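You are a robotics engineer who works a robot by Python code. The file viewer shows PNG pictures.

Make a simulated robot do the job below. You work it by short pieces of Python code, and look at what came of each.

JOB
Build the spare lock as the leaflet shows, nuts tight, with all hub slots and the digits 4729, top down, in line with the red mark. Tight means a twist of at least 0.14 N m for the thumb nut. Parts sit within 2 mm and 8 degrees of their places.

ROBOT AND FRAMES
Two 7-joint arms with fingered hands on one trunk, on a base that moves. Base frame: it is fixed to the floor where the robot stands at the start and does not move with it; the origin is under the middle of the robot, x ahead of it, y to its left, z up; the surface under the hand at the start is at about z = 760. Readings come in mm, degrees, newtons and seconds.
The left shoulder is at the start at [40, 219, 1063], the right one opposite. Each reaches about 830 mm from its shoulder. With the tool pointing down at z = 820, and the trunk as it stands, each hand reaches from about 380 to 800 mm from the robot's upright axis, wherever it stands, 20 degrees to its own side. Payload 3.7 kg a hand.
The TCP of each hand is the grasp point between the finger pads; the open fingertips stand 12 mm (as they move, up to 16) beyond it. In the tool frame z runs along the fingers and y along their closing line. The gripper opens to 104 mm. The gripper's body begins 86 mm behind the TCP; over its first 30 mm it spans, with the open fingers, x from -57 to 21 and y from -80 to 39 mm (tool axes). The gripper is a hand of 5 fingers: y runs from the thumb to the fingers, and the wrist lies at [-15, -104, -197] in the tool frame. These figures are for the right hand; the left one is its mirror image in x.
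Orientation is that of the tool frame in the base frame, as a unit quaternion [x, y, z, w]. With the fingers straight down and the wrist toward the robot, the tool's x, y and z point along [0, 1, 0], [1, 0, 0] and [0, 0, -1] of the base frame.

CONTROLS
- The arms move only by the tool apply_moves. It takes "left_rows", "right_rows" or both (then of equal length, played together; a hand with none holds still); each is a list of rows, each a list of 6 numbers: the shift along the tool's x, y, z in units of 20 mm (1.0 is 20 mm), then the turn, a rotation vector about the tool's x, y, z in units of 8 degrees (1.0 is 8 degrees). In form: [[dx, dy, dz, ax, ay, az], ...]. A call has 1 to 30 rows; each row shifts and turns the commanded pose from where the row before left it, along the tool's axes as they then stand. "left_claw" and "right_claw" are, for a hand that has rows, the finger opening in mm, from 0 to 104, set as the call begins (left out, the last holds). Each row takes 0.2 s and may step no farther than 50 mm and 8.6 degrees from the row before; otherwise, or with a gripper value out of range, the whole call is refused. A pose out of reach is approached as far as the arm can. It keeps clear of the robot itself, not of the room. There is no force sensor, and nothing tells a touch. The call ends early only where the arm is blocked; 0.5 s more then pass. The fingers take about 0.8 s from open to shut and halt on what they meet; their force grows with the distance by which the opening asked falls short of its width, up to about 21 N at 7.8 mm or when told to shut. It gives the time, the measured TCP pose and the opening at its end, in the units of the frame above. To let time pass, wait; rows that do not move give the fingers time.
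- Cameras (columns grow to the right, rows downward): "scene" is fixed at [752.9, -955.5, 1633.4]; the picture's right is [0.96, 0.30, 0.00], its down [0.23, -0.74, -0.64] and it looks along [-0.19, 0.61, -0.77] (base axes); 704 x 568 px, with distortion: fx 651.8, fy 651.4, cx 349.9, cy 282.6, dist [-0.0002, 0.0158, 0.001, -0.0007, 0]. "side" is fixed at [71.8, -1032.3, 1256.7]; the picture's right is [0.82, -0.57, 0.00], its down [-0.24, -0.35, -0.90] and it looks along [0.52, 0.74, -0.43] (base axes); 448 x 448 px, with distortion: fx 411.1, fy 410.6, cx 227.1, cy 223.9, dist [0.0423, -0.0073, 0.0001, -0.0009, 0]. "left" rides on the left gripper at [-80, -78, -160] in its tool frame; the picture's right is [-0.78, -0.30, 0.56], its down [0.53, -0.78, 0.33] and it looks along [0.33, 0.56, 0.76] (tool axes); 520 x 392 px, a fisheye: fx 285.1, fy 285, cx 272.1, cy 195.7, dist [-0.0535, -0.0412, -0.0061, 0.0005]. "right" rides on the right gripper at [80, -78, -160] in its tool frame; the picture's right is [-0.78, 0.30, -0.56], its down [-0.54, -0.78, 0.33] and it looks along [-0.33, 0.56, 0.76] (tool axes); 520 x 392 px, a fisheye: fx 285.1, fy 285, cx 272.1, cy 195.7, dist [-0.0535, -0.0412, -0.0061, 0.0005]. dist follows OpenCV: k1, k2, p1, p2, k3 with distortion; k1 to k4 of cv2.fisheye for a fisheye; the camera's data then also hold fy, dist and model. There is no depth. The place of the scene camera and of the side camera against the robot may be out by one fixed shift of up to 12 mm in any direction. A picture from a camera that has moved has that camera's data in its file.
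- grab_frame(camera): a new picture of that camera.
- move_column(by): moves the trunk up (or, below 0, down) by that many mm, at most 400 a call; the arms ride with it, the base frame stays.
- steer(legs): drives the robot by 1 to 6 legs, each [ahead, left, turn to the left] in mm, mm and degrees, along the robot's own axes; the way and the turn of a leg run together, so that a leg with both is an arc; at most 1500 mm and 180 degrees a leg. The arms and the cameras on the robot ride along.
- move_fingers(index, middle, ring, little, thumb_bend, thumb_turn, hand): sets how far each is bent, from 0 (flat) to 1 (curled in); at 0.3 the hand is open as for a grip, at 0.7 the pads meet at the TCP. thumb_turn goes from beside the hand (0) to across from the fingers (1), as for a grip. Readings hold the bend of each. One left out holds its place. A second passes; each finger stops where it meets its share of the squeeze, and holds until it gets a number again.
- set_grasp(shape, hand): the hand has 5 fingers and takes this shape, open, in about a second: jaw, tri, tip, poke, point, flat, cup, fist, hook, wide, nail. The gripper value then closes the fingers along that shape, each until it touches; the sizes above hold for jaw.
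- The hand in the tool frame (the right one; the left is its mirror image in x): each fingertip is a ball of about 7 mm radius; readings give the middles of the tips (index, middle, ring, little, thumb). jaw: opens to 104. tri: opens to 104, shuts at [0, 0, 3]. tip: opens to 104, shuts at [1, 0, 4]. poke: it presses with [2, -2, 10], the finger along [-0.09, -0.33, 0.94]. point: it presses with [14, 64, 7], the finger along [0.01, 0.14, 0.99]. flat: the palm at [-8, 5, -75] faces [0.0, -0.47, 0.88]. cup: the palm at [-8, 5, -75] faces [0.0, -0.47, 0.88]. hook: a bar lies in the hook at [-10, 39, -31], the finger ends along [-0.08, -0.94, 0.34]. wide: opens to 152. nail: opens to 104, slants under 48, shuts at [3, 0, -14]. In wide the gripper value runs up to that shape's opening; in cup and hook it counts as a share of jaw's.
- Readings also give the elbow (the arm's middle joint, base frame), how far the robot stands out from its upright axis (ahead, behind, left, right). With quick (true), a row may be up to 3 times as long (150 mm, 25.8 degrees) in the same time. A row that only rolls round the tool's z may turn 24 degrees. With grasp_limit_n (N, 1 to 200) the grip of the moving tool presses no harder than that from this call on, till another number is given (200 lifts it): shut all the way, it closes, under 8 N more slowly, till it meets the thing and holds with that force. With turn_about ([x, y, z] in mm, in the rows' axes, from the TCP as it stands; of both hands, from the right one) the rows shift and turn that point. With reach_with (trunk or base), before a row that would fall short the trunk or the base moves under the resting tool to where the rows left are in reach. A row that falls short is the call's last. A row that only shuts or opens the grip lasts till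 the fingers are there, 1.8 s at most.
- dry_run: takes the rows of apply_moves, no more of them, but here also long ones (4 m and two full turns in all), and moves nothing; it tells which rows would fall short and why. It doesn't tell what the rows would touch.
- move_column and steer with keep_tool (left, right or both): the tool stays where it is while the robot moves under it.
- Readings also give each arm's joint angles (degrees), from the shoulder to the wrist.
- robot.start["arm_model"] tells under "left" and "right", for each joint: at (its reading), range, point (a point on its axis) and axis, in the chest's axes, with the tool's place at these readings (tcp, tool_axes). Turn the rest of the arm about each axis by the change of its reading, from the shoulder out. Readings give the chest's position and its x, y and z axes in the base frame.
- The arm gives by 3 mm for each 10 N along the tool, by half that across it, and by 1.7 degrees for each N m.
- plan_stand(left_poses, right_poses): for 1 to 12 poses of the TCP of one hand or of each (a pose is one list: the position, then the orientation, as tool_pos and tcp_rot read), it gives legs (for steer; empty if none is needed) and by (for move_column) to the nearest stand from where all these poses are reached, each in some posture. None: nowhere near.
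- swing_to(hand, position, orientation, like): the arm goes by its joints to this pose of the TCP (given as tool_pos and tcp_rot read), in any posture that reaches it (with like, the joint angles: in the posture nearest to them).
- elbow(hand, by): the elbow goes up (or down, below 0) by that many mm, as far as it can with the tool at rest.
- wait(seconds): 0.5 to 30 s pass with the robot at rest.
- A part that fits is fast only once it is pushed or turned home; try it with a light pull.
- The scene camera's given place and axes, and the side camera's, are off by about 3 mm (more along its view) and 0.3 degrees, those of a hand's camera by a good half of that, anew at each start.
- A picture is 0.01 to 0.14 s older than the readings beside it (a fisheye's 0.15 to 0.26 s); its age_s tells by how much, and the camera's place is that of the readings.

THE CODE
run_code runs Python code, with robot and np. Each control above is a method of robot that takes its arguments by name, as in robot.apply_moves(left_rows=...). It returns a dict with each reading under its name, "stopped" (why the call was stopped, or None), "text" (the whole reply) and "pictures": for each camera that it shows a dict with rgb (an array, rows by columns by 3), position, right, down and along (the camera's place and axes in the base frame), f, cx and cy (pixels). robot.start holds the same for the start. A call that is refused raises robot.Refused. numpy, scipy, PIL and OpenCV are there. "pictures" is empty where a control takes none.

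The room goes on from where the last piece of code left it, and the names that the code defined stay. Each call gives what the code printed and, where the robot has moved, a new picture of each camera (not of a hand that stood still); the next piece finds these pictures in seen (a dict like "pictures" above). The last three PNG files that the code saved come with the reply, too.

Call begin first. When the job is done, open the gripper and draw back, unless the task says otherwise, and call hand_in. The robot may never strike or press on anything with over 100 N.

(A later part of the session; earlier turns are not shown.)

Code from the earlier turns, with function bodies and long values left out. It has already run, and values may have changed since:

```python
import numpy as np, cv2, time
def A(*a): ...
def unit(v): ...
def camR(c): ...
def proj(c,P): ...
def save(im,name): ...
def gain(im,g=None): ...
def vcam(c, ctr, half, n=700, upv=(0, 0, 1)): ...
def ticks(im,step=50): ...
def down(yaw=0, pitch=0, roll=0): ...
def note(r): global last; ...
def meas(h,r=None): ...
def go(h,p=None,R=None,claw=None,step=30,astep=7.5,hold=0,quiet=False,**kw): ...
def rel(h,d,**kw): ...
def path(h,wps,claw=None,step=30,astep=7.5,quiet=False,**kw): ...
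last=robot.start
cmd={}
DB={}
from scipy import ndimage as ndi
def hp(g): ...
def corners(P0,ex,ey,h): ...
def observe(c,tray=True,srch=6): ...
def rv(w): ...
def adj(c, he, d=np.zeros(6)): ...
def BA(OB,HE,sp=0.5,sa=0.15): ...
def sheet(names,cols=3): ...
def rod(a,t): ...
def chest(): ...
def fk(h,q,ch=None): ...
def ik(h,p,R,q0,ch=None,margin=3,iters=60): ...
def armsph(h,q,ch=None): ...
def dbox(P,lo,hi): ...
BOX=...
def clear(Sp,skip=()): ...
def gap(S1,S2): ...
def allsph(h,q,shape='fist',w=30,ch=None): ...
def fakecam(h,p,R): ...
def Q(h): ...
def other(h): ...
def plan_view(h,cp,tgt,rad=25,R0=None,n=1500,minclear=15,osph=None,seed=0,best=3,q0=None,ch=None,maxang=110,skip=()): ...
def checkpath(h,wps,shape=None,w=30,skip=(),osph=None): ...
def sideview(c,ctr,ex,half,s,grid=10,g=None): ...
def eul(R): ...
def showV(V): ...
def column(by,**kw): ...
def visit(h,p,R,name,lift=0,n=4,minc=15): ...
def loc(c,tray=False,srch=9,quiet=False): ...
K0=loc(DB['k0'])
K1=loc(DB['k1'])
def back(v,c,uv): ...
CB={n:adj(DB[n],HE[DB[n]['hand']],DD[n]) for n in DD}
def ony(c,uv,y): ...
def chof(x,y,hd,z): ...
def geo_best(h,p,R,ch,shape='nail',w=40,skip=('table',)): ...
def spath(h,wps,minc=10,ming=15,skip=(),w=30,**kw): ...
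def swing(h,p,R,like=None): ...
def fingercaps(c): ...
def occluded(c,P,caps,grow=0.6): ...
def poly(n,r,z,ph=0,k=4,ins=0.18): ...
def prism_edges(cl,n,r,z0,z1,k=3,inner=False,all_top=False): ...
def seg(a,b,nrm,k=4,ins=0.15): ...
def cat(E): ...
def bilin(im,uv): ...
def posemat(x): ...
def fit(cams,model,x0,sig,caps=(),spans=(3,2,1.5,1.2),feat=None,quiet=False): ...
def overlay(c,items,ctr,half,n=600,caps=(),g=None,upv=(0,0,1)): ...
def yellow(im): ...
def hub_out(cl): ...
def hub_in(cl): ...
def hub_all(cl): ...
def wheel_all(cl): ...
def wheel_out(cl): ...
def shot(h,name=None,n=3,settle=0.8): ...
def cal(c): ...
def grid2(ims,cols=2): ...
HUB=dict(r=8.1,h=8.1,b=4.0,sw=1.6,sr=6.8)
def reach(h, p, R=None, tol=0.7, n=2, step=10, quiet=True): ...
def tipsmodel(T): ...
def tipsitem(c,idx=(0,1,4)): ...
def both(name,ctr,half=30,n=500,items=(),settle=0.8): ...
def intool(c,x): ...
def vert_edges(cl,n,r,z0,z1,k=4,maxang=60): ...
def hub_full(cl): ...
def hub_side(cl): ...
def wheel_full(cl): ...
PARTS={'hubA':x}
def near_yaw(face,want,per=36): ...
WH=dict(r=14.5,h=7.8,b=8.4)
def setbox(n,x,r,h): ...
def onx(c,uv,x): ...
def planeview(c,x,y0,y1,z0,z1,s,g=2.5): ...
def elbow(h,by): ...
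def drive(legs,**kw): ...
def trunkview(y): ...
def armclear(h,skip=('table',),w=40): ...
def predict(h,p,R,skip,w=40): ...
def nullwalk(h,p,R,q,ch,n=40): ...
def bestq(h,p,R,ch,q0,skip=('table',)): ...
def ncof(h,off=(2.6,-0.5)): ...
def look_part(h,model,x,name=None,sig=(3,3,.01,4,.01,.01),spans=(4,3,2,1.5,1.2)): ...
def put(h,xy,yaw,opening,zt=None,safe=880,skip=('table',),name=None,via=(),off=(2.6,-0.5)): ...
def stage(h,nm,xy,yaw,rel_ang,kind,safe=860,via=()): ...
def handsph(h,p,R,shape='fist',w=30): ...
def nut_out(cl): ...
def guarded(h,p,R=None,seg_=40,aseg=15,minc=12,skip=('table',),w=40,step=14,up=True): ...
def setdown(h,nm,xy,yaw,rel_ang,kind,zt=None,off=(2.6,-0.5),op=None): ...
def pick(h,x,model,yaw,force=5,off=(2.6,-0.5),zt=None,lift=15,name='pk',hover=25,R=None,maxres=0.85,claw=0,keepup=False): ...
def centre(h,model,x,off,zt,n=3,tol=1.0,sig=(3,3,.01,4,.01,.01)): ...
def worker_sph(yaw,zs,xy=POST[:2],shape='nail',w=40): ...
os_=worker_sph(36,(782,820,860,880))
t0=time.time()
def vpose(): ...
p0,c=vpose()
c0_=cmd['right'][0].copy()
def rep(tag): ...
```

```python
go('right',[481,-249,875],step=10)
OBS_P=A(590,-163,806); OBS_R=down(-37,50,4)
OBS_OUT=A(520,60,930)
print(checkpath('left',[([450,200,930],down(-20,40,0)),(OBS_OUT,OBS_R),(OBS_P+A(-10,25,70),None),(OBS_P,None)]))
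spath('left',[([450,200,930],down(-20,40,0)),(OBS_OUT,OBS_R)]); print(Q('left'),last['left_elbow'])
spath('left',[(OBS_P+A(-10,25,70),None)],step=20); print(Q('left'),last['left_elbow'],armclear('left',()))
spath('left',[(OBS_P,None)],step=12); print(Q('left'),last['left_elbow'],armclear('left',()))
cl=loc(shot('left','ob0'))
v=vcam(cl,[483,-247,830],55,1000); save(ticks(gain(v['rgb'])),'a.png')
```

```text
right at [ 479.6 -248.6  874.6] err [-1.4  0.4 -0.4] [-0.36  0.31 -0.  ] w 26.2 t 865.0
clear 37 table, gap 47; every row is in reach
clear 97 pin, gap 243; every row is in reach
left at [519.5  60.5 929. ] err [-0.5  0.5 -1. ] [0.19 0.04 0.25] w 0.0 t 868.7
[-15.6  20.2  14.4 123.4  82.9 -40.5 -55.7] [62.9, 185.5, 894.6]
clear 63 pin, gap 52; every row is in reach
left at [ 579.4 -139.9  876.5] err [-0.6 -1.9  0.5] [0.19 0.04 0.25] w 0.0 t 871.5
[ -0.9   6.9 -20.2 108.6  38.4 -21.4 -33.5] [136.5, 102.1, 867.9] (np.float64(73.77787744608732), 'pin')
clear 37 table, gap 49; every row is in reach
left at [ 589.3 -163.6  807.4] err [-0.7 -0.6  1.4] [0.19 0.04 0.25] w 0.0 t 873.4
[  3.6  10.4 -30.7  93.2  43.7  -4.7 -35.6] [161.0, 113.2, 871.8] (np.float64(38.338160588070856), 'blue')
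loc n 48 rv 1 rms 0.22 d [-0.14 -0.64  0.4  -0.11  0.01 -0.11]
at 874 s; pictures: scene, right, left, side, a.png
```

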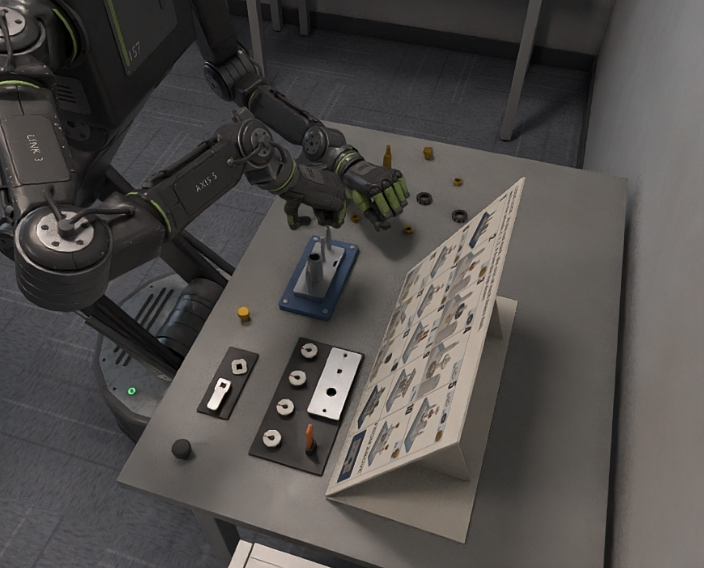

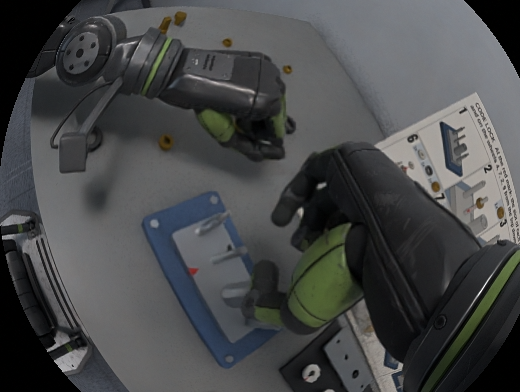

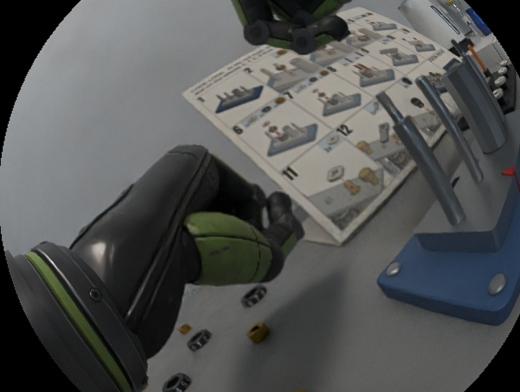

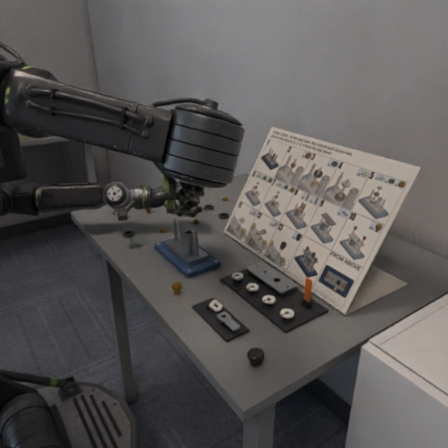

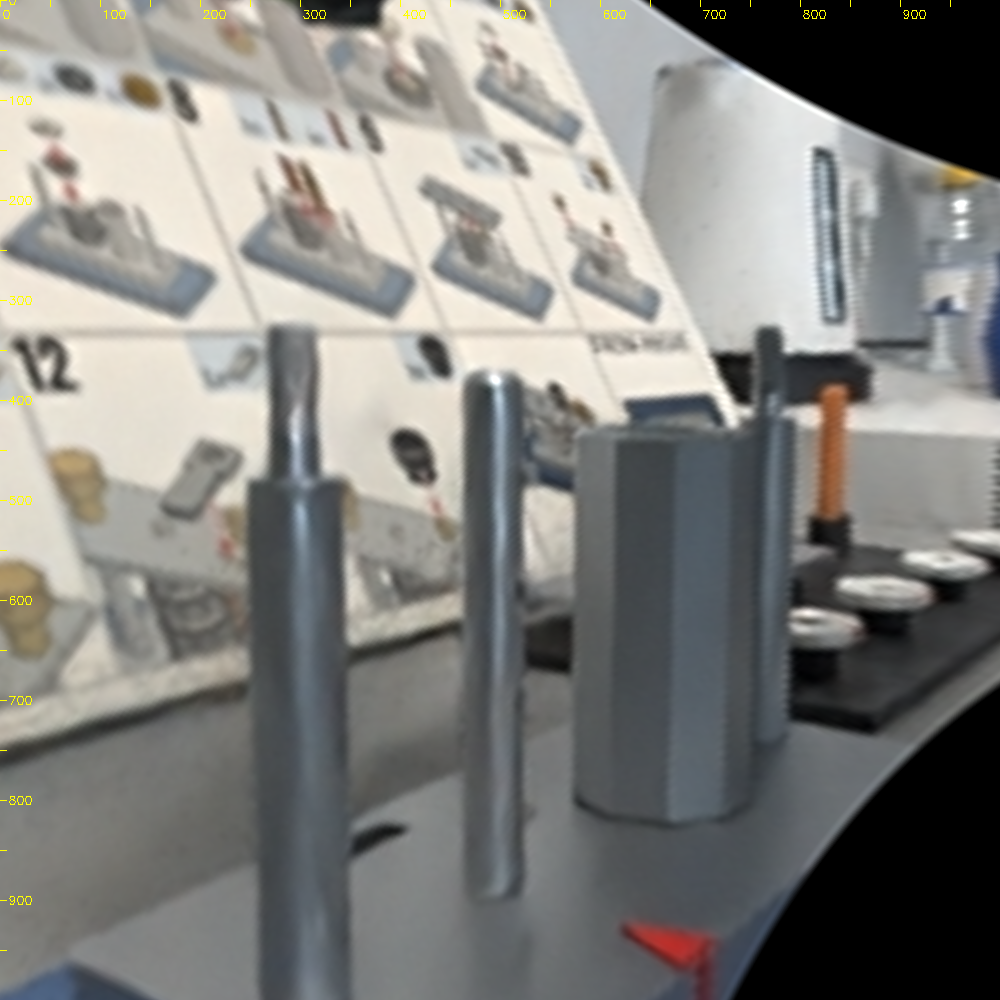

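```python
LK=dict(pr=3.3,ph=59.5,sL=30.0,sR=-68.0,sr=4.45,sh=50.0,tr=2.1,th=64.0,by=-38.0,br=11.6,bh=49.6,x0=-26.6,x1=26.6,y0=-78.0,y1=40.0,pd=12.0)
LOCK=A(483.3,-247.2,785.5,-0.48,0,0)
def cyl_edges(cl,cx,cy,r,z0,z1,k=8,top=True,rt=None):
    d=A(cl[0]-cx,cl[1]-cy,0); L=np.linalg.norm(d); d=d/L; e=np.cross([0,0,1],d); s=min(r/L,0.99); out=[]
    for sg in (1,-1):
        nn=d*s+e*sg*np.sqrt(1-s*s); b=A(cx,cy,0)+nn*r
        out.append(seg(b+A(0,0,z0),b+A(0,0,z1),nn,k,0.08))
    if top:
        rt=0.4 if rt is None else rt; el=np.arctan2(cl[2]-z1,L)
        a=np.radians([-50,-25,0,25,50])[:,None]; sgn=-1 if el>0 else 1
        N=sgn*d*np.cos(a)+e*np.sin(a); T=np.cross([0,0,1],N)
        nrm=unit(A(1,0))  # silhouette on the rounded rim
        ph=np.arctan2(abs(np.cos(a))/max(abs(np.tan(el)),1e-3),1)
        out.append((A(cx,cy,z1-rt)+N*(r-rt+rt*np.cos(ph))+A(0,0,1)*rt*np.sin(ph),T,N*0.3+A(0,0,1)))
    return out
STACK=dict(z=0.0)
def hidden_by(cl,P,cyls):
    m=np.zeros(len(P),bool); D=cl-P
    for cx,cy,r,z0,z1 in cyls:
        for t in np.linspace(0.004,0.7,175):
            Qp=P+D*t; m|=(np.hypot(Qp[:,0]-cx,Qp[:,1]-cy)<r)&(Qp[:,2]>z0)&(Qp[:,2]<z1)
    return m
def lock_cyls(K,g=0.8): return {'post':[(0,0,K['pr']+g,0,K['ph']+g)],'L':[(0,K['sL'],K['sr']+g,0,K['sh']+g),(0,K['sL'],K['tr']+g,0,K['th']+g)],'R':[(0,K['sR'],K['sr']+g,0,K['sh']+g),(0,K['sR'],K['tr']+g,0,K['th']+g)],'bar':[(0,K['by'],K['br']+.6+g,0,K['bh']+g)]}
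def lock_parts(cl,K):
    E={}
    E['post']=cyl_edges(cl,0,0,K['pr'],STACK['z']+1,K['ph']-1.5,8,rt=1.2)
    for n,y in (('L',K['sL']),('R',K['sR'])):
        E[n]=cyl_edges(cl,0,y,K['sr'],1,K['sh']-1,8,top=False)+cyl_edges(cl,0,y,K['tr'],K['sh']+5,K['th']-.5,3)
    o=A(0,K['by'],0); E['bar']=[(P+o,T,N) for P,T,N in prism_edges(cl-o,10,K['br'],0,K['bh'],k=2)]
    x0,x1,y0,y1=K['x0'],K['x1'],K['y0'],K['y1']; pl=[]
    if cl[0]>x1 or True: pl.append(seg([x1,y0,0],[x1,y1,0],[1,0,0],12,.05))
    pl.append(seg([x0,y0,-K['pd']*0],[x0,y1,0],[-1,0,0],12,.05)); pl.append(seg([x0,y1,0],[x1,y1,0],[0,1,0],6,.1)); pl.append(seg([x0,y0,0],[x1,y0,0],[0,-1,0],6,.1))
    pl+= [seg([-16.8,0,0],[x0,3.5,0],[0,1,0],4),seg([-16.8,0,0],[x0,-3.5,0],[0,-1,0],4)]
    E['plate']=pl
    return E
def lock_model(cl,K=None,extra=()):
    K=K or LK; E=lock_parts(cl,K); C=lock_cyls(K); out=[]
    for n,e in E.items():
        P,T,N=cat(e); cy=[c for m,v in C.items() if m!=n for c in v]+list(extra)+([(0,0,16,-1,STACK['z']+.5)] if STACK['z']>0 and n!='post' else [])
        k=~hidden_by(cl,P,cy); out.append((P[k],T[k],N[k]))
    return out
def inview(c,model,x):
    # wraps a model so that only points inside the picture are used
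    p,R=posemat(x)
    def m(cl):
        P,T,N=cat(model(cl)); uv=proj(c,p+P@R.T)
        k=(uv[:,0]>5)&(uv[:,0]<514)&(uv[:,1]>5)&(uv[:,1]<386)&(np.hypot(uv[:,0]-272,uv[:,1]-196)<262)
        return [(P[k],T[k],N[k])]
    return m
VW={'k0':K0,'k1':K1,'ob0':cl,'base0':CB['base0'],'cr1':CB['cr1'],'cr4':CB['cr4'],'cr8':CB['cr8'],'cl6':CB['cl6'],'cl0':CB['cl0']}
ims=[]
for n,c in VW.items():
    m=inview(c,lock_model,LOCK); print(n,end=' '); x=fit([c],m,LOCK,[.7,.7,.7,.15,.15,.15],spans=(3,2,1.5))
    if n in('k0','k1','ob0','cr1'): ims.append(overlay(c,[(m,x)],[483,-262,812],62,760))
save(grid2(ims),'a.png')
```

```text
k0 fit [ 483.82 -247.05  784.93   -0.48    0.2    -0.03] sd [0.16 0.07 0.11 0.13 0.09 0.14] res 0.53 n [94]
k1 fit [ 483.86 -247.35  785.6    -0.32    0.06   -0.06] sd [0.18 0.2  0.18 0.11 0.1  0.11] res 0.64 n [130]
ob0 fit [ 483.86 -246.9   785.59   -0.44    0.02   -0.08] sd [0.14 0.14 0.06 0.09 0.06 0.1 ] res 0.64 n [154]
base0 fit [ 483.54 -247.29  787.11   -0.61    0.01    0.07] sd [0.11 0.09 0.34 0.09 0.12 0.11] res 0.63 n [177]
cr1 fit [ 483.25 -247.61  786.46   -0.59   -0.15    0.07] sd [0.15 0.08 0.3  0.1  0.11 0.12] res 0.58 n [162]
cr4 fit [ 483.48 -247.42  785.8    -0.59   -0.1     0.03] sd [0.18 0.08 0.38 0.12 0.11 0.14] res 0.60 n [156]
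cr8 fit [ 483.34 -247.83  785.96   -0.49    0.07   -0.09] sd [0.19 0.31 0.4  0.1  0.13 0.13] res 0.60 n [171]
cl6 fit [ 482.92 -246.42  786.25   -0.55   -0.15   -0.08] sd [0.2  0.43 0.31 0.11 0.12 0.13] res 0.57 n [109]
cl0 fit [ 483.26 -246.75  786.11   -0.53   -0.13   -0.04] sd [0.16 0.27 0.44 0.1  0.13 0.12] res 0.60 n [168]
at 874 s; pictures: a.png
```

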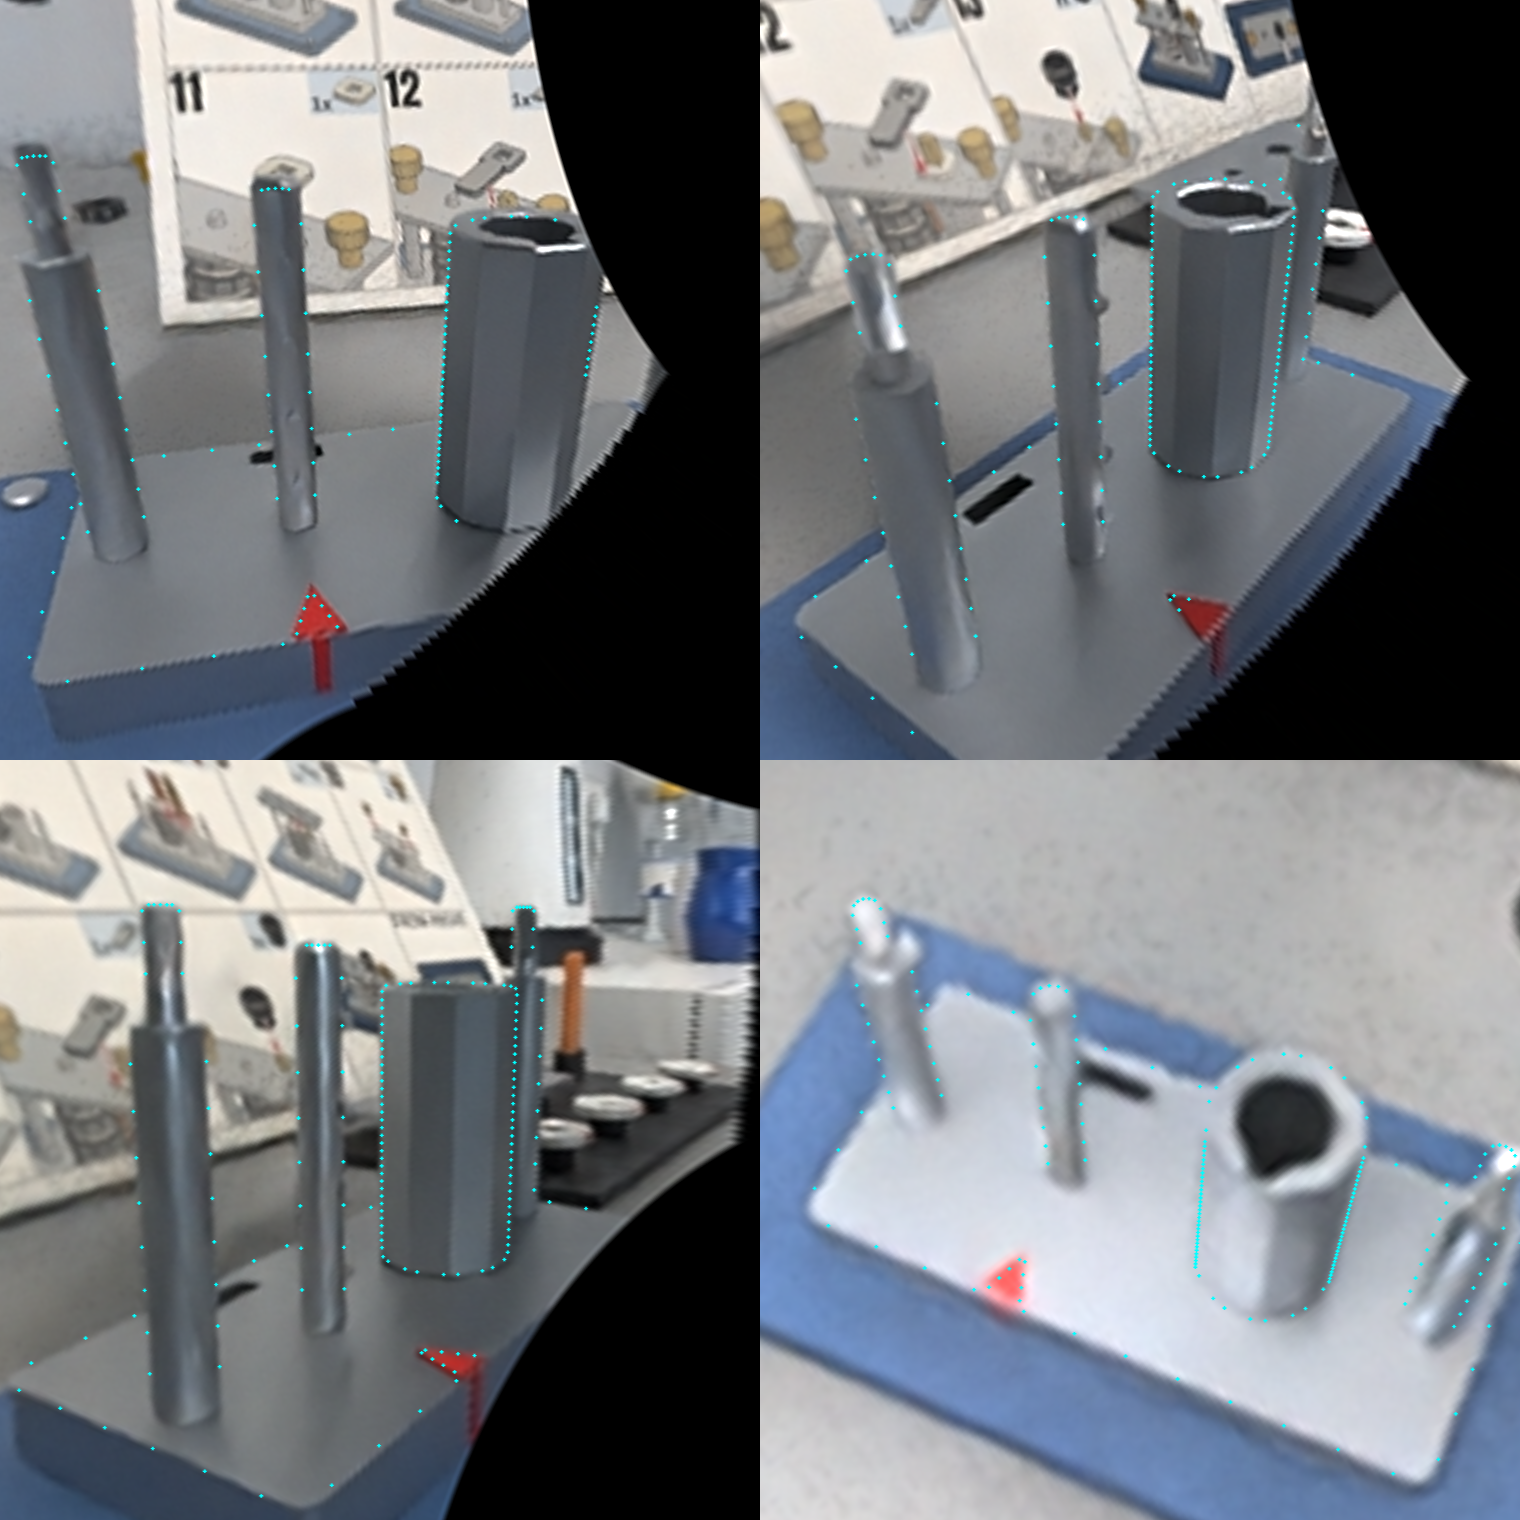

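```python
def edgeobs(c,W,Tw,Nw,span,im=None):
    im=c['rgb'].astype(np.float32) if im is None else im
    uv=proj(c,W); t=proj(c,W+0.1*Tw)-uv; t/=np.linalg.norm(t,axis=1,keepdims=True)+1e-9; nn=np.stack([-t[:,1],t[:,0]],1)
    s=np.arange(-span-1,span+1.01,0.125)
    g=np.mean([bilin(im,uv[:,None]+nn[:,None]*s[None,:,None]+t[:,None]*o) for o in (-1.4,-0.7,0,0.7,1.4)],0)
    g=np.linalg.norm(ndi.gaussian_filter1d(g,3.5,axis=1,order=1,mode='nearest')*8,axis=2)[:,8:-8]; s=s[8:-8]
    k=(g*np.exp(-0.5*(s/(1.5*span))**2)).argmax(1); st=g[np.arange(len(k)),k]
    return nn,uv+nn*s[k][:,None],np.minimum(st/(np.percentile(st,65)+1e-6),1)*((k>0)&(k<len(s)-1))
keys=['pr','ph','sL','sR','sr','tr','th','by','br','x0','x1','y0','y1']
LK['y1']=38.7; LK['bh']=49.7
XV={n:LOCK.copy() for n in VW}
for n,c in VW.items(): XV[n]=fit([c],inview(c,lock_model,LOCK),LOCK,[.7,.7,.7,.15,.15,.15],quiet=True)
for it in range(3):
    D=[]
    for n,c in VW.items():
        p,R=posemat(XV[n]); cl_=R.T@(c['position']-p); E=lock_parts(cl_,LK); C=lock_cyls(LK); masks=[]
        for nm,e in E.items():
            P_,_,_=cat(e); masks.append(~hidden_by(cl_,P_,[k for m,v in C.items() if m!=nm for k in v]))
        P_,T_,N_=cat(sum(E.values(),[])); uv=proj(c,p+P_@R.T)
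        m=np.concatenate(masks)&(uv[:,0]>5)&(uv[:,0]<514)&(uv[:,1]>5)&(uv[:,1]<386)&(np.hypot(uv[:,0]-272,uv[:,1]-196)<255)
        nn,u,w=edgeobs(c,p+P_[m]@R.T,T_[m]@R.T,None,2 if it==0 else 1.5); D.append((n,c,cl_,m,nn,u,w))
    def f(z):
        K=dict(LK); K.update(zip(keys,z)); r=[]
        for i,(n,c,cl_,m,nn,u,w) in enumerate(D):
            y=z[len(keys)+6*i:][:6]; p,R=posemat(y); P_=cat(sum(lock_parts(cl_,K).values(),[]))[0]
            e=((proj(c,p+P_[m]@R.T)-u)*nn).sum(1)/0.3; r.append(0.7*w*np.sign(e)*np.sqrt(2*np.log1p(e*e/2))); r.append((y-LOCK)/A(.5,.5,.5,.15,.15,.15))
        return np.concatenate(r)
    z=np.concatenate([[LK[k] for k in keys]]+[XV[n] for n in VW])
    for k in range(4):
        r0=f(z); J=np.stack([(f(z+1e-3*np.eye(len(z))[j])-r0)/1e-3 for j in range(len(z))],1); z=z-np.linalg.solve(J.T@J+1e-3*np.eye(len(z)),J.T@r0)*0.8
    LK.update(zip(keys,z))
    for i,n in enumerate(VW): XV[n]=z[len(keys)+6*i:][:6]
    print({k:round(float(LK[k]),2) for k in keys},np.sqrt(np.mean(f(z)**2)))
for n in VW: print(n,XV[n])
```

```text
{'pr': 3.32, 'ph': 59.87, 'sL': 29.99, 'sR': -69.45, 'sr': 4.37, 'tr': 2.01, 'th': 64.11, 'by': -37.98, 'br': 11.87, 'x0': -27.06, 'x1': 27.02, 'y0': -78.63, 'y1': 39.17} 0.5764181480898131
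{'pr': 3.33, 'ph': 59.95, 'sL': 29.94, 'sR': -69.73, 'sr': 4.36, 'tr': 2.02, 'th': 63.99, 'by': -37.98, 'br': 11.89, 'x0': -27.1, 'x1': 27.06, 'y0': -78.67, 'y1': 39.21} 0.5107202410191307
{'pr': 3.33, 'ph': 59.96, 'sL': 29.93, 'sR': -69.78, 'sr': 4.36, 'tr': 2.05, 'th': 63.95, 'by': -37.97, 'br': 11.89, 'x0': -27.11, 'x1': 27.07, 'y0': -78.68, 'y1': 39.22} 0.5009003292383625
k0 [ 483.35 -247.17  784.75   -0.54    0.09   -0.01]
k1 [ 483.93 -247.6   784.75   -0.54    0.02   -0.15]
ob0 [ 483.39 -246.41  785.6    -0.37   -0.01   -0.02]
base0 [ 483.83 -246.94  785.53   -0.54   -0.01    0.18]
cr1 [ 483.74 -247.19  785.67   -0.57   -0.05    0.01]
cr4 [ 483.92 -247.13  785.15   -0.55    0.04    0.12]
cr8 [ 483.76 -247.05  785.71   -0.49    0.02   -0.04]
cl6 [ 483.18 -246.63  785.72   -0.49   -0.13   -0.08]
cl0 [ 483.43 -246.7   785.44   -0.48   -0.08   -0.03]
at 874 s; pictures: none, as the robot has not moved
```

```python
LK.update(sL=30.0,sR=-70.0,by=-38.0,ph=60.0,th=64.0,pr=3.33,tr=2.03,sr=4.37,br=11.89,x0=-27.1,x1=27.1,y0=-78.8,y1=39.1)
LOCK=A(483.65,-247.0,785.4,-0.5,0,0); LP,LR=posemat(LOCK)
def L2W(v): return LP+LR@A(v)
def W2L(v): return LR.T@(A(v)-LP)
def movecam(c,x_seen,x_true):
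    ps,Rs=posemat(x_seen); pt,Rt=posemat(x_true); D=Rt@Rs.T; o=dict(c); M=D@camR(c).T
    o.update(position=pt+D@(c['position']-ps),right=M[:,0],down=M[:,1],along=M[:,2]); o['tool']=(pt+D@(c['tool'][0]-ps),D@c['tool'][1]); return o
def reg(c,caps=(),model=None,quiet=True,sig=(.9,.9,.9,.15,.15,.15)):
    model=model or lock_model
    x=fit([c],inview(c,model,LOCK),LOCK,sig,caps=caps,spans=(4,2.5,1.5,1.2),quiet=True)
    if not quiet or fit.res>0.62: print('reg',c['hand'],(x-LOCK),'res %.2f'%fit.res)
    return movecam(c,x,LOCK)
OBS_PARK=A(480,230,950)
def obs_out():
    spath('left',[(OBS_P+A(-10,30,70),OBS_R),(OBS_OUT,None),(OBS_PARK,None)],quiet=True,step=30)
def obs_in(P=None,R=None):
    P=OBS_P if P is None else A(P); R=OBS_R if R is None else R
    spath('left',[(OBS_OUT,R),(P+A(-10,30,70),None),(P,None)],quiet=True,step=25)
rel('right',[0,0,30],quiet=True); obs_out()
def approach(x,yaw,w,via=(),z=800,skip=('table',),safe=890):
    go('right',claw=w,hold=1,quiet=True)
    spath('right',[(A(*cmd['right'][0][:2],max(safe,cmd['right'][0][2])),None)]+list(via)+[(A(x[0],x[1],safe),down(yaw)),(A(x[0],x[1],z),None)],w=w,skip=skip)
approach(PARTS['hubA'],-61.5,26,via=[([500,-150,900],down(-10))])
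print(Q('right'))
c,x=look_part('right',hub_full,PARTS['hubA'],sig=(3,3,.01,8,.01,.01)); save(overlay(c,[(hub_full,x)],x[:3]+A(0,0,4),14,500),'a.png')
```

```text
clear 38 lock, gap 185; every row is in reach
right at [ 500.9 -111.4  798.3] err [-0.22 -0.79 -1.7 ] [-0.34  0.39 -0.01] w 26.2 t 885.0
[  66.3   -6.6  -98.    77.6   48.5 -112.2  146.5]
fit [ 498.85 -110.69  760.     84.64    0.     -0.  ] sd [0.11 0.11 0.01 2.1  0.01 0.01] res 0.64 n [74]
at 886 s; pictures: scene, right, left, side, a.png
```

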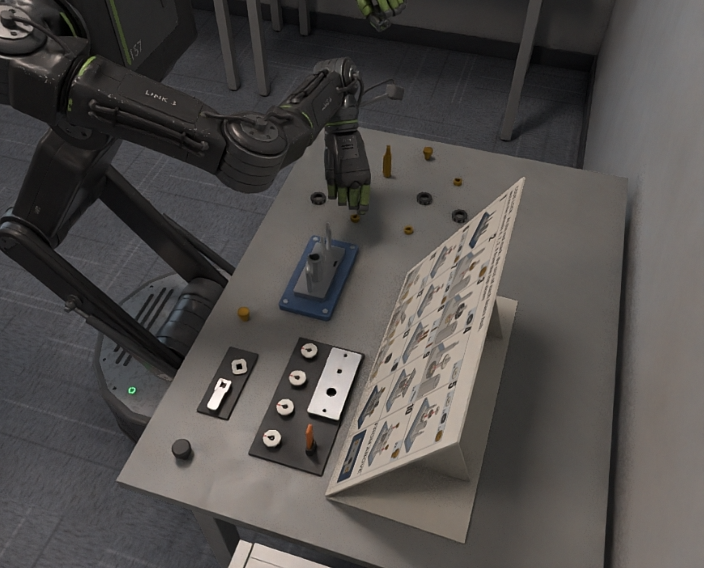

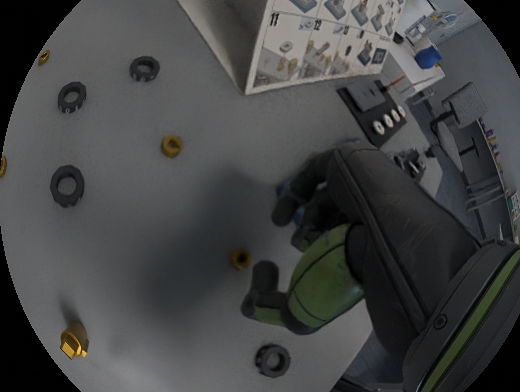

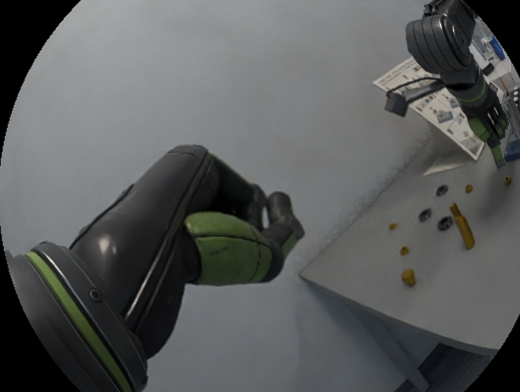

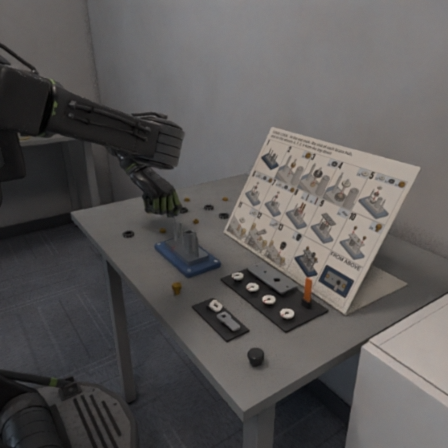

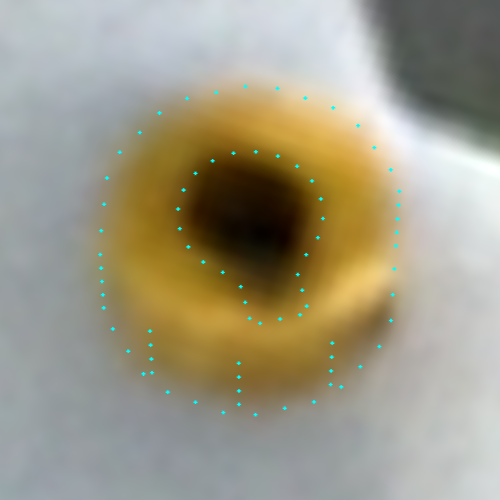

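```python
import inspect
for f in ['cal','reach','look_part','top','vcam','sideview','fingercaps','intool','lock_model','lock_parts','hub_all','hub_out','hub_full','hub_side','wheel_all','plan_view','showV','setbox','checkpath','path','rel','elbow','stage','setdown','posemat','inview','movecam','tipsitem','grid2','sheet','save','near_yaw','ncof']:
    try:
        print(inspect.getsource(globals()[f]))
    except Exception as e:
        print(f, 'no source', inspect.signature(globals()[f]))
print(PARTS); print(BOX); print(LK, STACK, HUB, WH)
r=robot.grab_frame(camera='scene'); 
from PIL import Image
Image.fromarray(r['pictures']['scene']['rgb']).resize((1408,1136),Image.LANCZOS).save('a.png')
```

```text
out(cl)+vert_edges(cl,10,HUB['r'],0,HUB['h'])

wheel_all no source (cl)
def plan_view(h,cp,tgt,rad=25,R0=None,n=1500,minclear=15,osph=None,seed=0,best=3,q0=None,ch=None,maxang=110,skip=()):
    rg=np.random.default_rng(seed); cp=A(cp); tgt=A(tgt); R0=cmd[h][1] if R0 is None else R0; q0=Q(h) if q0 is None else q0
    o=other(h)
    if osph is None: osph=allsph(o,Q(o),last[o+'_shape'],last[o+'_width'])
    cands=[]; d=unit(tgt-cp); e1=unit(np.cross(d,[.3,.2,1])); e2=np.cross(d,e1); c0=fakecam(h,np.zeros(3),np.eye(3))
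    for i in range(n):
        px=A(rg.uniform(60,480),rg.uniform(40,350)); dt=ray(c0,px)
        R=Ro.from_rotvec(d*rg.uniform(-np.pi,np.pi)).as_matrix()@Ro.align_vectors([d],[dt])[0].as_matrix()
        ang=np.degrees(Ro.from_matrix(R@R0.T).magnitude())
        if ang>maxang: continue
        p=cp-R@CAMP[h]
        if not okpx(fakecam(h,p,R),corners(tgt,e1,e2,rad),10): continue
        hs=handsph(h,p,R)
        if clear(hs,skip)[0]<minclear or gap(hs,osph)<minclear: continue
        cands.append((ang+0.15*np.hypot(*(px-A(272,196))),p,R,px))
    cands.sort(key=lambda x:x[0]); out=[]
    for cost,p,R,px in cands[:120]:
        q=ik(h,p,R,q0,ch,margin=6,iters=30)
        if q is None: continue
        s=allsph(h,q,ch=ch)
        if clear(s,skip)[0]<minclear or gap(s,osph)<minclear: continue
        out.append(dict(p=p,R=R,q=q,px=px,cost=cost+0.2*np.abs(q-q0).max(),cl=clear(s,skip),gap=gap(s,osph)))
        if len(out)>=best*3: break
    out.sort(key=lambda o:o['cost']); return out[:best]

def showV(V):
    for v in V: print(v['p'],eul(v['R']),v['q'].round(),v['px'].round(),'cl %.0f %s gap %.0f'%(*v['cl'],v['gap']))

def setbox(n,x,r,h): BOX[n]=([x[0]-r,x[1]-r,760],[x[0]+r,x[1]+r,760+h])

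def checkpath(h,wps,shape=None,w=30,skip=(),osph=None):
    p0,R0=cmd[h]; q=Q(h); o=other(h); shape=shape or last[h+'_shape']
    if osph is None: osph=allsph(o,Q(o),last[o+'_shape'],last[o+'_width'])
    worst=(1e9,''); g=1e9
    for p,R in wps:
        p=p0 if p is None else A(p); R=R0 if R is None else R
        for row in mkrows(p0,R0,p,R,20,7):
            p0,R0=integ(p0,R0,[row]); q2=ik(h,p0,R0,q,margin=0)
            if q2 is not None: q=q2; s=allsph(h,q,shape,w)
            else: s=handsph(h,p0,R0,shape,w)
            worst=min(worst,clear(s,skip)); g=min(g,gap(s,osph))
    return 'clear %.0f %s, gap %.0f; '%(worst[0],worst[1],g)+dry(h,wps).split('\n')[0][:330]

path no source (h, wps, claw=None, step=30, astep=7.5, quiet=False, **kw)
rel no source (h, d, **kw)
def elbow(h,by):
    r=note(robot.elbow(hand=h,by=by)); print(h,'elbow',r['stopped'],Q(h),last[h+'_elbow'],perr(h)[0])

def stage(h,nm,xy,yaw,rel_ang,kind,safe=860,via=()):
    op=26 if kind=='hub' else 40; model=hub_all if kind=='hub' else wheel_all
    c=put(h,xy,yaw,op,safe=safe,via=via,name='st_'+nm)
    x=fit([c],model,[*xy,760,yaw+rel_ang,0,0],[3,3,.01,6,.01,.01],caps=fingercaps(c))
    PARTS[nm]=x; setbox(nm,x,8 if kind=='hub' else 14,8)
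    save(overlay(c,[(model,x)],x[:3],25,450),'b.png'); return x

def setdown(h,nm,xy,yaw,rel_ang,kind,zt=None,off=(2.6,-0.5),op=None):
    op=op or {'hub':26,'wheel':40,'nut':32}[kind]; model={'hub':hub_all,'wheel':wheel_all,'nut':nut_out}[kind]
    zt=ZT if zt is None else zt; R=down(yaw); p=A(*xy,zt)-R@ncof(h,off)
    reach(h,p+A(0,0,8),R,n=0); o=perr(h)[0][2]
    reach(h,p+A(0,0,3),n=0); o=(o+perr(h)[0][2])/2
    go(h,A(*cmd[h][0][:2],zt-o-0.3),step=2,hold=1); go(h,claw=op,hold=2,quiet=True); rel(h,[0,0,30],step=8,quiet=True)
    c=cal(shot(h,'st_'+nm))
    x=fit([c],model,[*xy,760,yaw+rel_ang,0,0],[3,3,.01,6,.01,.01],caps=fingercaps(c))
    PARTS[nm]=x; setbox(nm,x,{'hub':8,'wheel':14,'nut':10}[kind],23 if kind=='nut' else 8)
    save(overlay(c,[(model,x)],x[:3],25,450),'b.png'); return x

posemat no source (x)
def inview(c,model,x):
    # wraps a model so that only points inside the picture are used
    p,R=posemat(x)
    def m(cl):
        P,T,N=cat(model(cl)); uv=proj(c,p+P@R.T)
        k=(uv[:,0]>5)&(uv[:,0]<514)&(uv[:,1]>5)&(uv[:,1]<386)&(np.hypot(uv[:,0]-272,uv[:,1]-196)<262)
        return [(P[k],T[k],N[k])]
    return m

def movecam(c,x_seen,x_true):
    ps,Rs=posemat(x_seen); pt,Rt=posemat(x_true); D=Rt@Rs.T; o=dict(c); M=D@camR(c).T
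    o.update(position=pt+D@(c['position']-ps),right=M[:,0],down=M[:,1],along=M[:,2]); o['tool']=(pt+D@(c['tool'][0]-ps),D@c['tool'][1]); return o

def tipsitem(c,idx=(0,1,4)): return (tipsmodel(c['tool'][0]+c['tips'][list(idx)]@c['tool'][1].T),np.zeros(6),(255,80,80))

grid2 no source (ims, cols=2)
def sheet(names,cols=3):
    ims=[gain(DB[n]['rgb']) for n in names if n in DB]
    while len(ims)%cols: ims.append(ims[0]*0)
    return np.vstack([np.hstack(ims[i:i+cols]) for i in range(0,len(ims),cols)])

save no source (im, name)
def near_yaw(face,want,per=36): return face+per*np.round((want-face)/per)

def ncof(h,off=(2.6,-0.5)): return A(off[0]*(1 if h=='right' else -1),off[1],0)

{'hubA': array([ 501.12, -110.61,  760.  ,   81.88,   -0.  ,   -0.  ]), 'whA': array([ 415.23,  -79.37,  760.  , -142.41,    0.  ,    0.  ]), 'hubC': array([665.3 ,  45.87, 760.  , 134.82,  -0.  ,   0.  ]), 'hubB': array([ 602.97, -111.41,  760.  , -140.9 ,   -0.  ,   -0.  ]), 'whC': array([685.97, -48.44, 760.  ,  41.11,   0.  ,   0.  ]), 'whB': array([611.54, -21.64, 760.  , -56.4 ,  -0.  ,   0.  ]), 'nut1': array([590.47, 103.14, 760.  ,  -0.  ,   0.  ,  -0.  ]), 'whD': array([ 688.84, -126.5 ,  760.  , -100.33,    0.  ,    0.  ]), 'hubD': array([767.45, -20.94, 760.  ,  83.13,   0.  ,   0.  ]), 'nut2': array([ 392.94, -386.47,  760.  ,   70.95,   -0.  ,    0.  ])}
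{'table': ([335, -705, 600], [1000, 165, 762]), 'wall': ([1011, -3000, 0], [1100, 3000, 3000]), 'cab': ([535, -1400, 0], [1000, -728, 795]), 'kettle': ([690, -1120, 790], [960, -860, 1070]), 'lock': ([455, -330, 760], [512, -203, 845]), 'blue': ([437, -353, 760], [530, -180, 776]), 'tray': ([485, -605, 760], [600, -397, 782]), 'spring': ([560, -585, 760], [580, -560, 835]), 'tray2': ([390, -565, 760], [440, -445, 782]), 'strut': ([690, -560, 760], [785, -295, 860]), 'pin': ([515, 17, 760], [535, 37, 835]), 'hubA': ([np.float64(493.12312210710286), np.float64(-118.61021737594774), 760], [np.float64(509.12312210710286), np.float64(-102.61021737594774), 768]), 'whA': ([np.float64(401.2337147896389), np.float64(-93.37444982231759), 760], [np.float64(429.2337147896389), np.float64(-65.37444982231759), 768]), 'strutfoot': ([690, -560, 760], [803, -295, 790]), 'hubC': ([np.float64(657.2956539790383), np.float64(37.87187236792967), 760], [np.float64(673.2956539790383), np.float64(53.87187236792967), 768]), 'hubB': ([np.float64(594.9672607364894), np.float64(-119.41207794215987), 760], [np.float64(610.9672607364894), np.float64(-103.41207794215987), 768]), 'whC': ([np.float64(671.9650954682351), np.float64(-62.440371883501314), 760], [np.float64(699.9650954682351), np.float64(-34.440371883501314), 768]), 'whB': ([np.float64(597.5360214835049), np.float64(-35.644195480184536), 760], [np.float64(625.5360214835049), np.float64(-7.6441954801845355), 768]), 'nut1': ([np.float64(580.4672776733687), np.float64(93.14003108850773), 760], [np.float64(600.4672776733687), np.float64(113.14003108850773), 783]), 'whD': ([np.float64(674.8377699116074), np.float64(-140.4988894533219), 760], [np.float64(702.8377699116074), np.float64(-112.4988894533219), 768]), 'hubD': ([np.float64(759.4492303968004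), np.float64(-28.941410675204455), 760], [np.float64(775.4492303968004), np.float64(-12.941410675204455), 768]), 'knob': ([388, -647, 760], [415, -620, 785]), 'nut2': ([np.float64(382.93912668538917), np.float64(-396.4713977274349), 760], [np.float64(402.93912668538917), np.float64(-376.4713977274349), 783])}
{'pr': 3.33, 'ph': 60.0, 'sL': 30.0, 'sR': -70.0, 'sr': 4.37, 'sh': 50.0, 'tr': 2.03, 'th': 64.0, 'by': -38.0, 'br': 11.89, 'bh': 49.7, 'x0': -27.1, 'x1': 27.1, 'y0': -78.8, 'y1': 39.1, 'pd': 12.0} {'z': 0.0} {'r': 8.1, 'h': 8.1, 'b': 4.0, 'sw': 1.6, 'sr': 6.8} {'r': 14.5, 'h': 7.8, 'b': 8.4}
at 886 s; pictures: a.png
```

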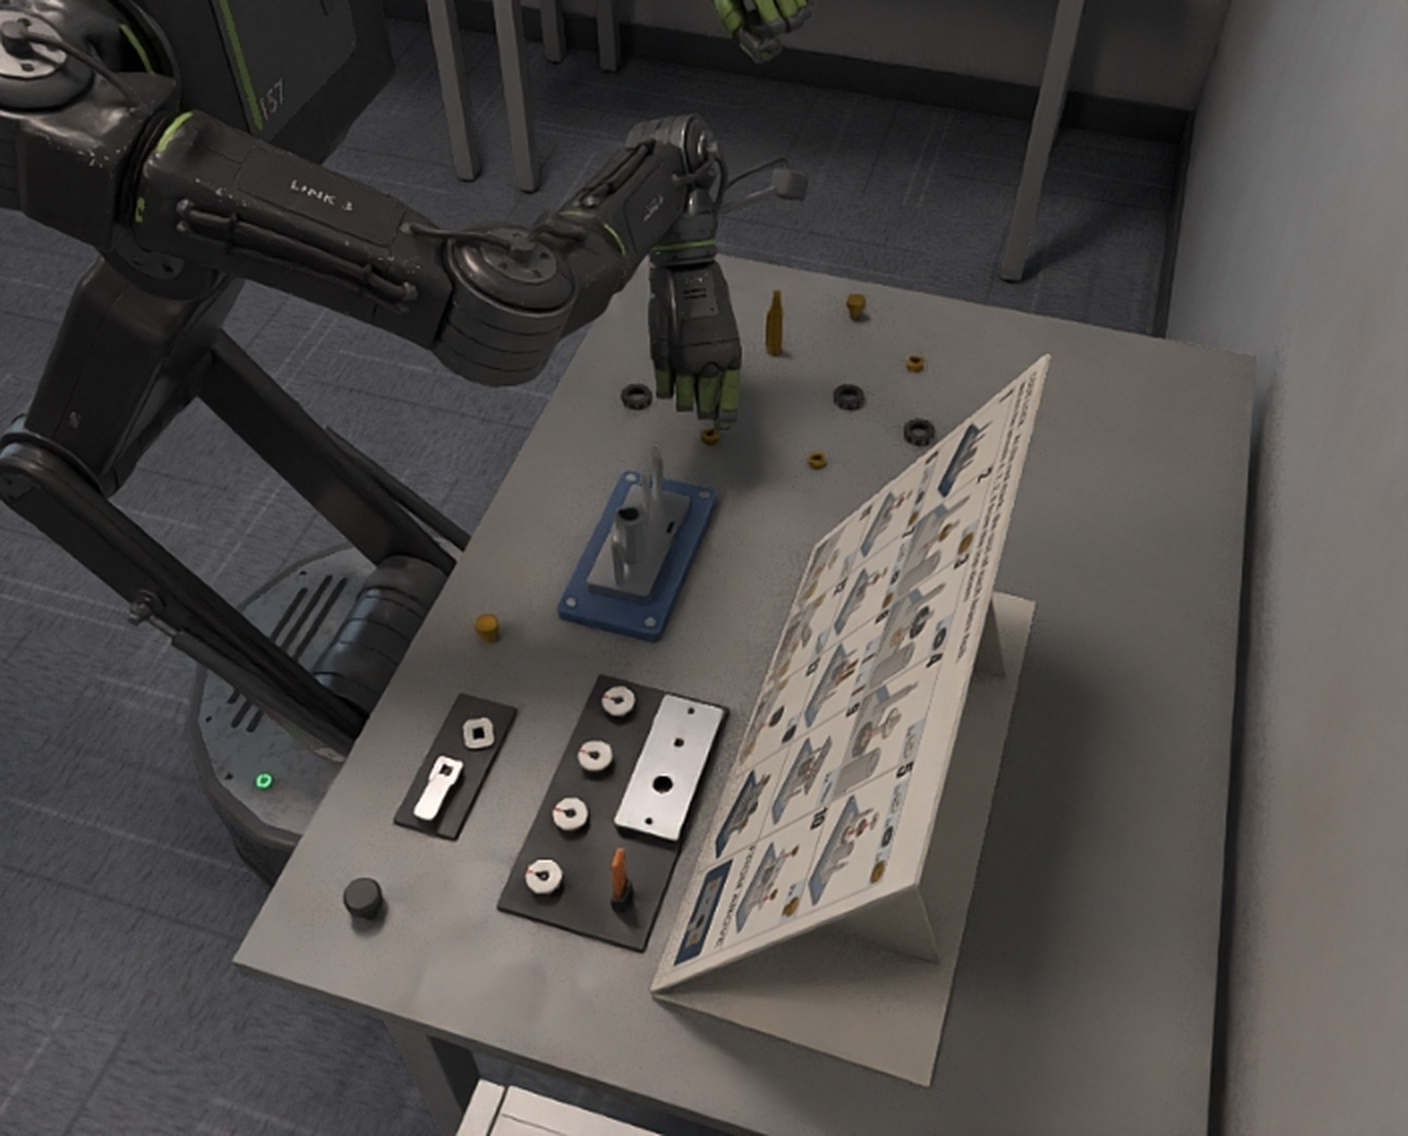

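```python
c=cal(DB['ob0'])
v=vcam(c,A(483.65,-247,820),45,900)
print(type(v), v.keys() if isinstance(v,dict) else v.shape)
im=overlay(c,[],A(483.65,-247,820),45,900)
save(np.hstack([im,cv2.resize(gain(c['rgb']),None,fx=900/392,fy=900/392)]),'a.png')
print(c['position'])
import os; print(os.getcwd(), sorted(os.listdir('.'))[:80])
```

```text
<class 'dict'> dict_keys(['position', 'right', 'down', 'along', 'f', 'fy', 'cx', 'cy', 'dist', 'model', 'rgb'])
[ 402.11 -136.86  848.12]
/workdir/runs/start0 ['.link', '.mark', '.new', '.shown', 'a.png', 'b.png', 'c.png', 'lib.py', 'lib2.py', 'lib3.py', 'now.json', 'pics', 'printed.txt']
at 886 s; pictures: none, as the robot has not moved
```

View /workdir/runs/start0/a.png

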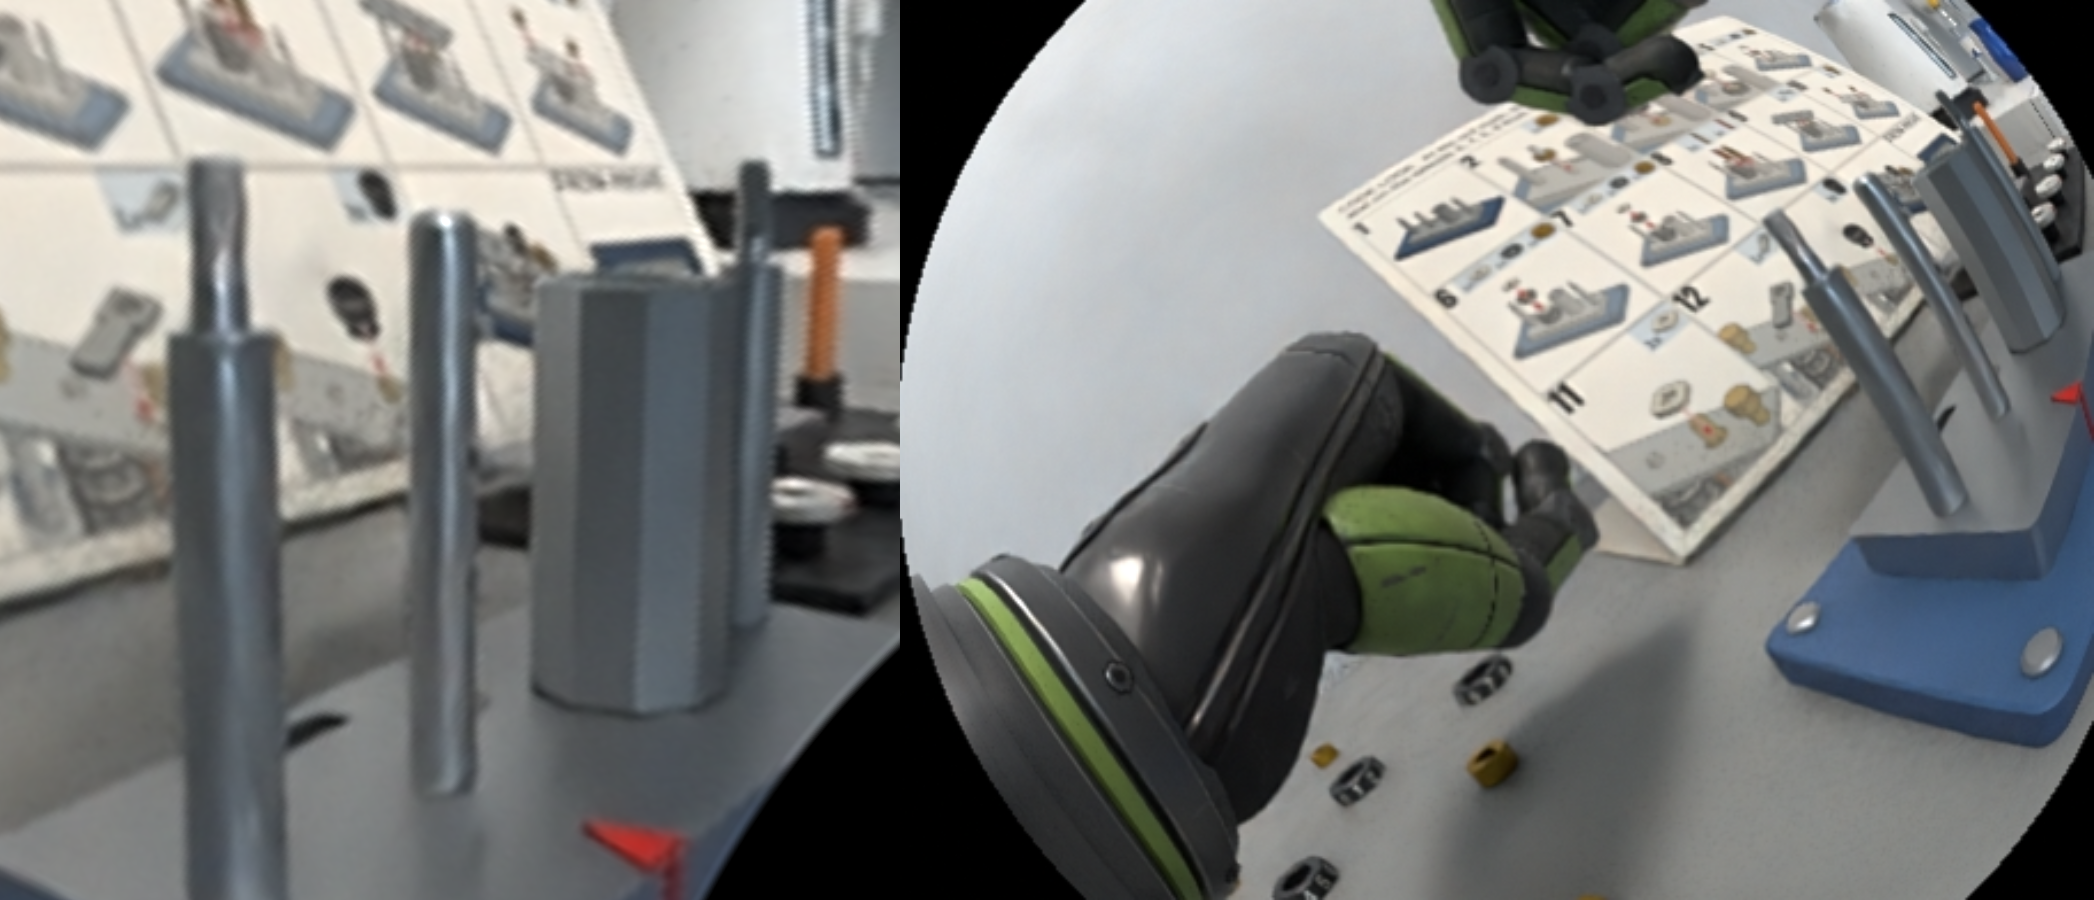

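```python
x=A(498.85,-110.7,760,84,0,0)
x=pick('right',x,hub_all,-60.0,name='hA')
print(x, Q('right'))
```

```text
fit [ 498.16 -111.73  760.     83.09    0.     -0.  ] sd [0.11 0.1  0.01 1.85 0.01 0.01] res 0.65 n [54]
fit [ 498.28 -110.79  760.     82.22    0.     -0.  ] sd [0.09 0.09 0.01 2.1  0.01 0.01] res 0.62 n [54]
fit [ 498.34 -111.1   760.     77.22    0.     -0.  ] sd [0.09 0.1  0.01 1.82 0.01 0.01] res 0.69 n [59]
fit [ 497.85 -110.57  760.     78.2     0.     -0.  ] sd [0.09 0.11 0.01 2.1  0.01 0.01] res 0.65 n [55]
last miss (tool) [-0.39 -1.05  0.  ] yaw -60.0 part 78.20444993703951
right at [ 497.3 -112.1  751.6] err [0.27 0.19 0.61] [-0.36  0.02 -0.34] w 17.6 t 894.5
width 12.8 [  2.5  13.1 -13.8   2.3 -13.6 -16.9]
[ 497.85 -110.57  760.     78.2     0.     -0.  ] [  59.9   -6.3  -96.5   75.3   40.4 -111.1  143.6]
at 898 s; pictures: scene, right, side, a.png
```

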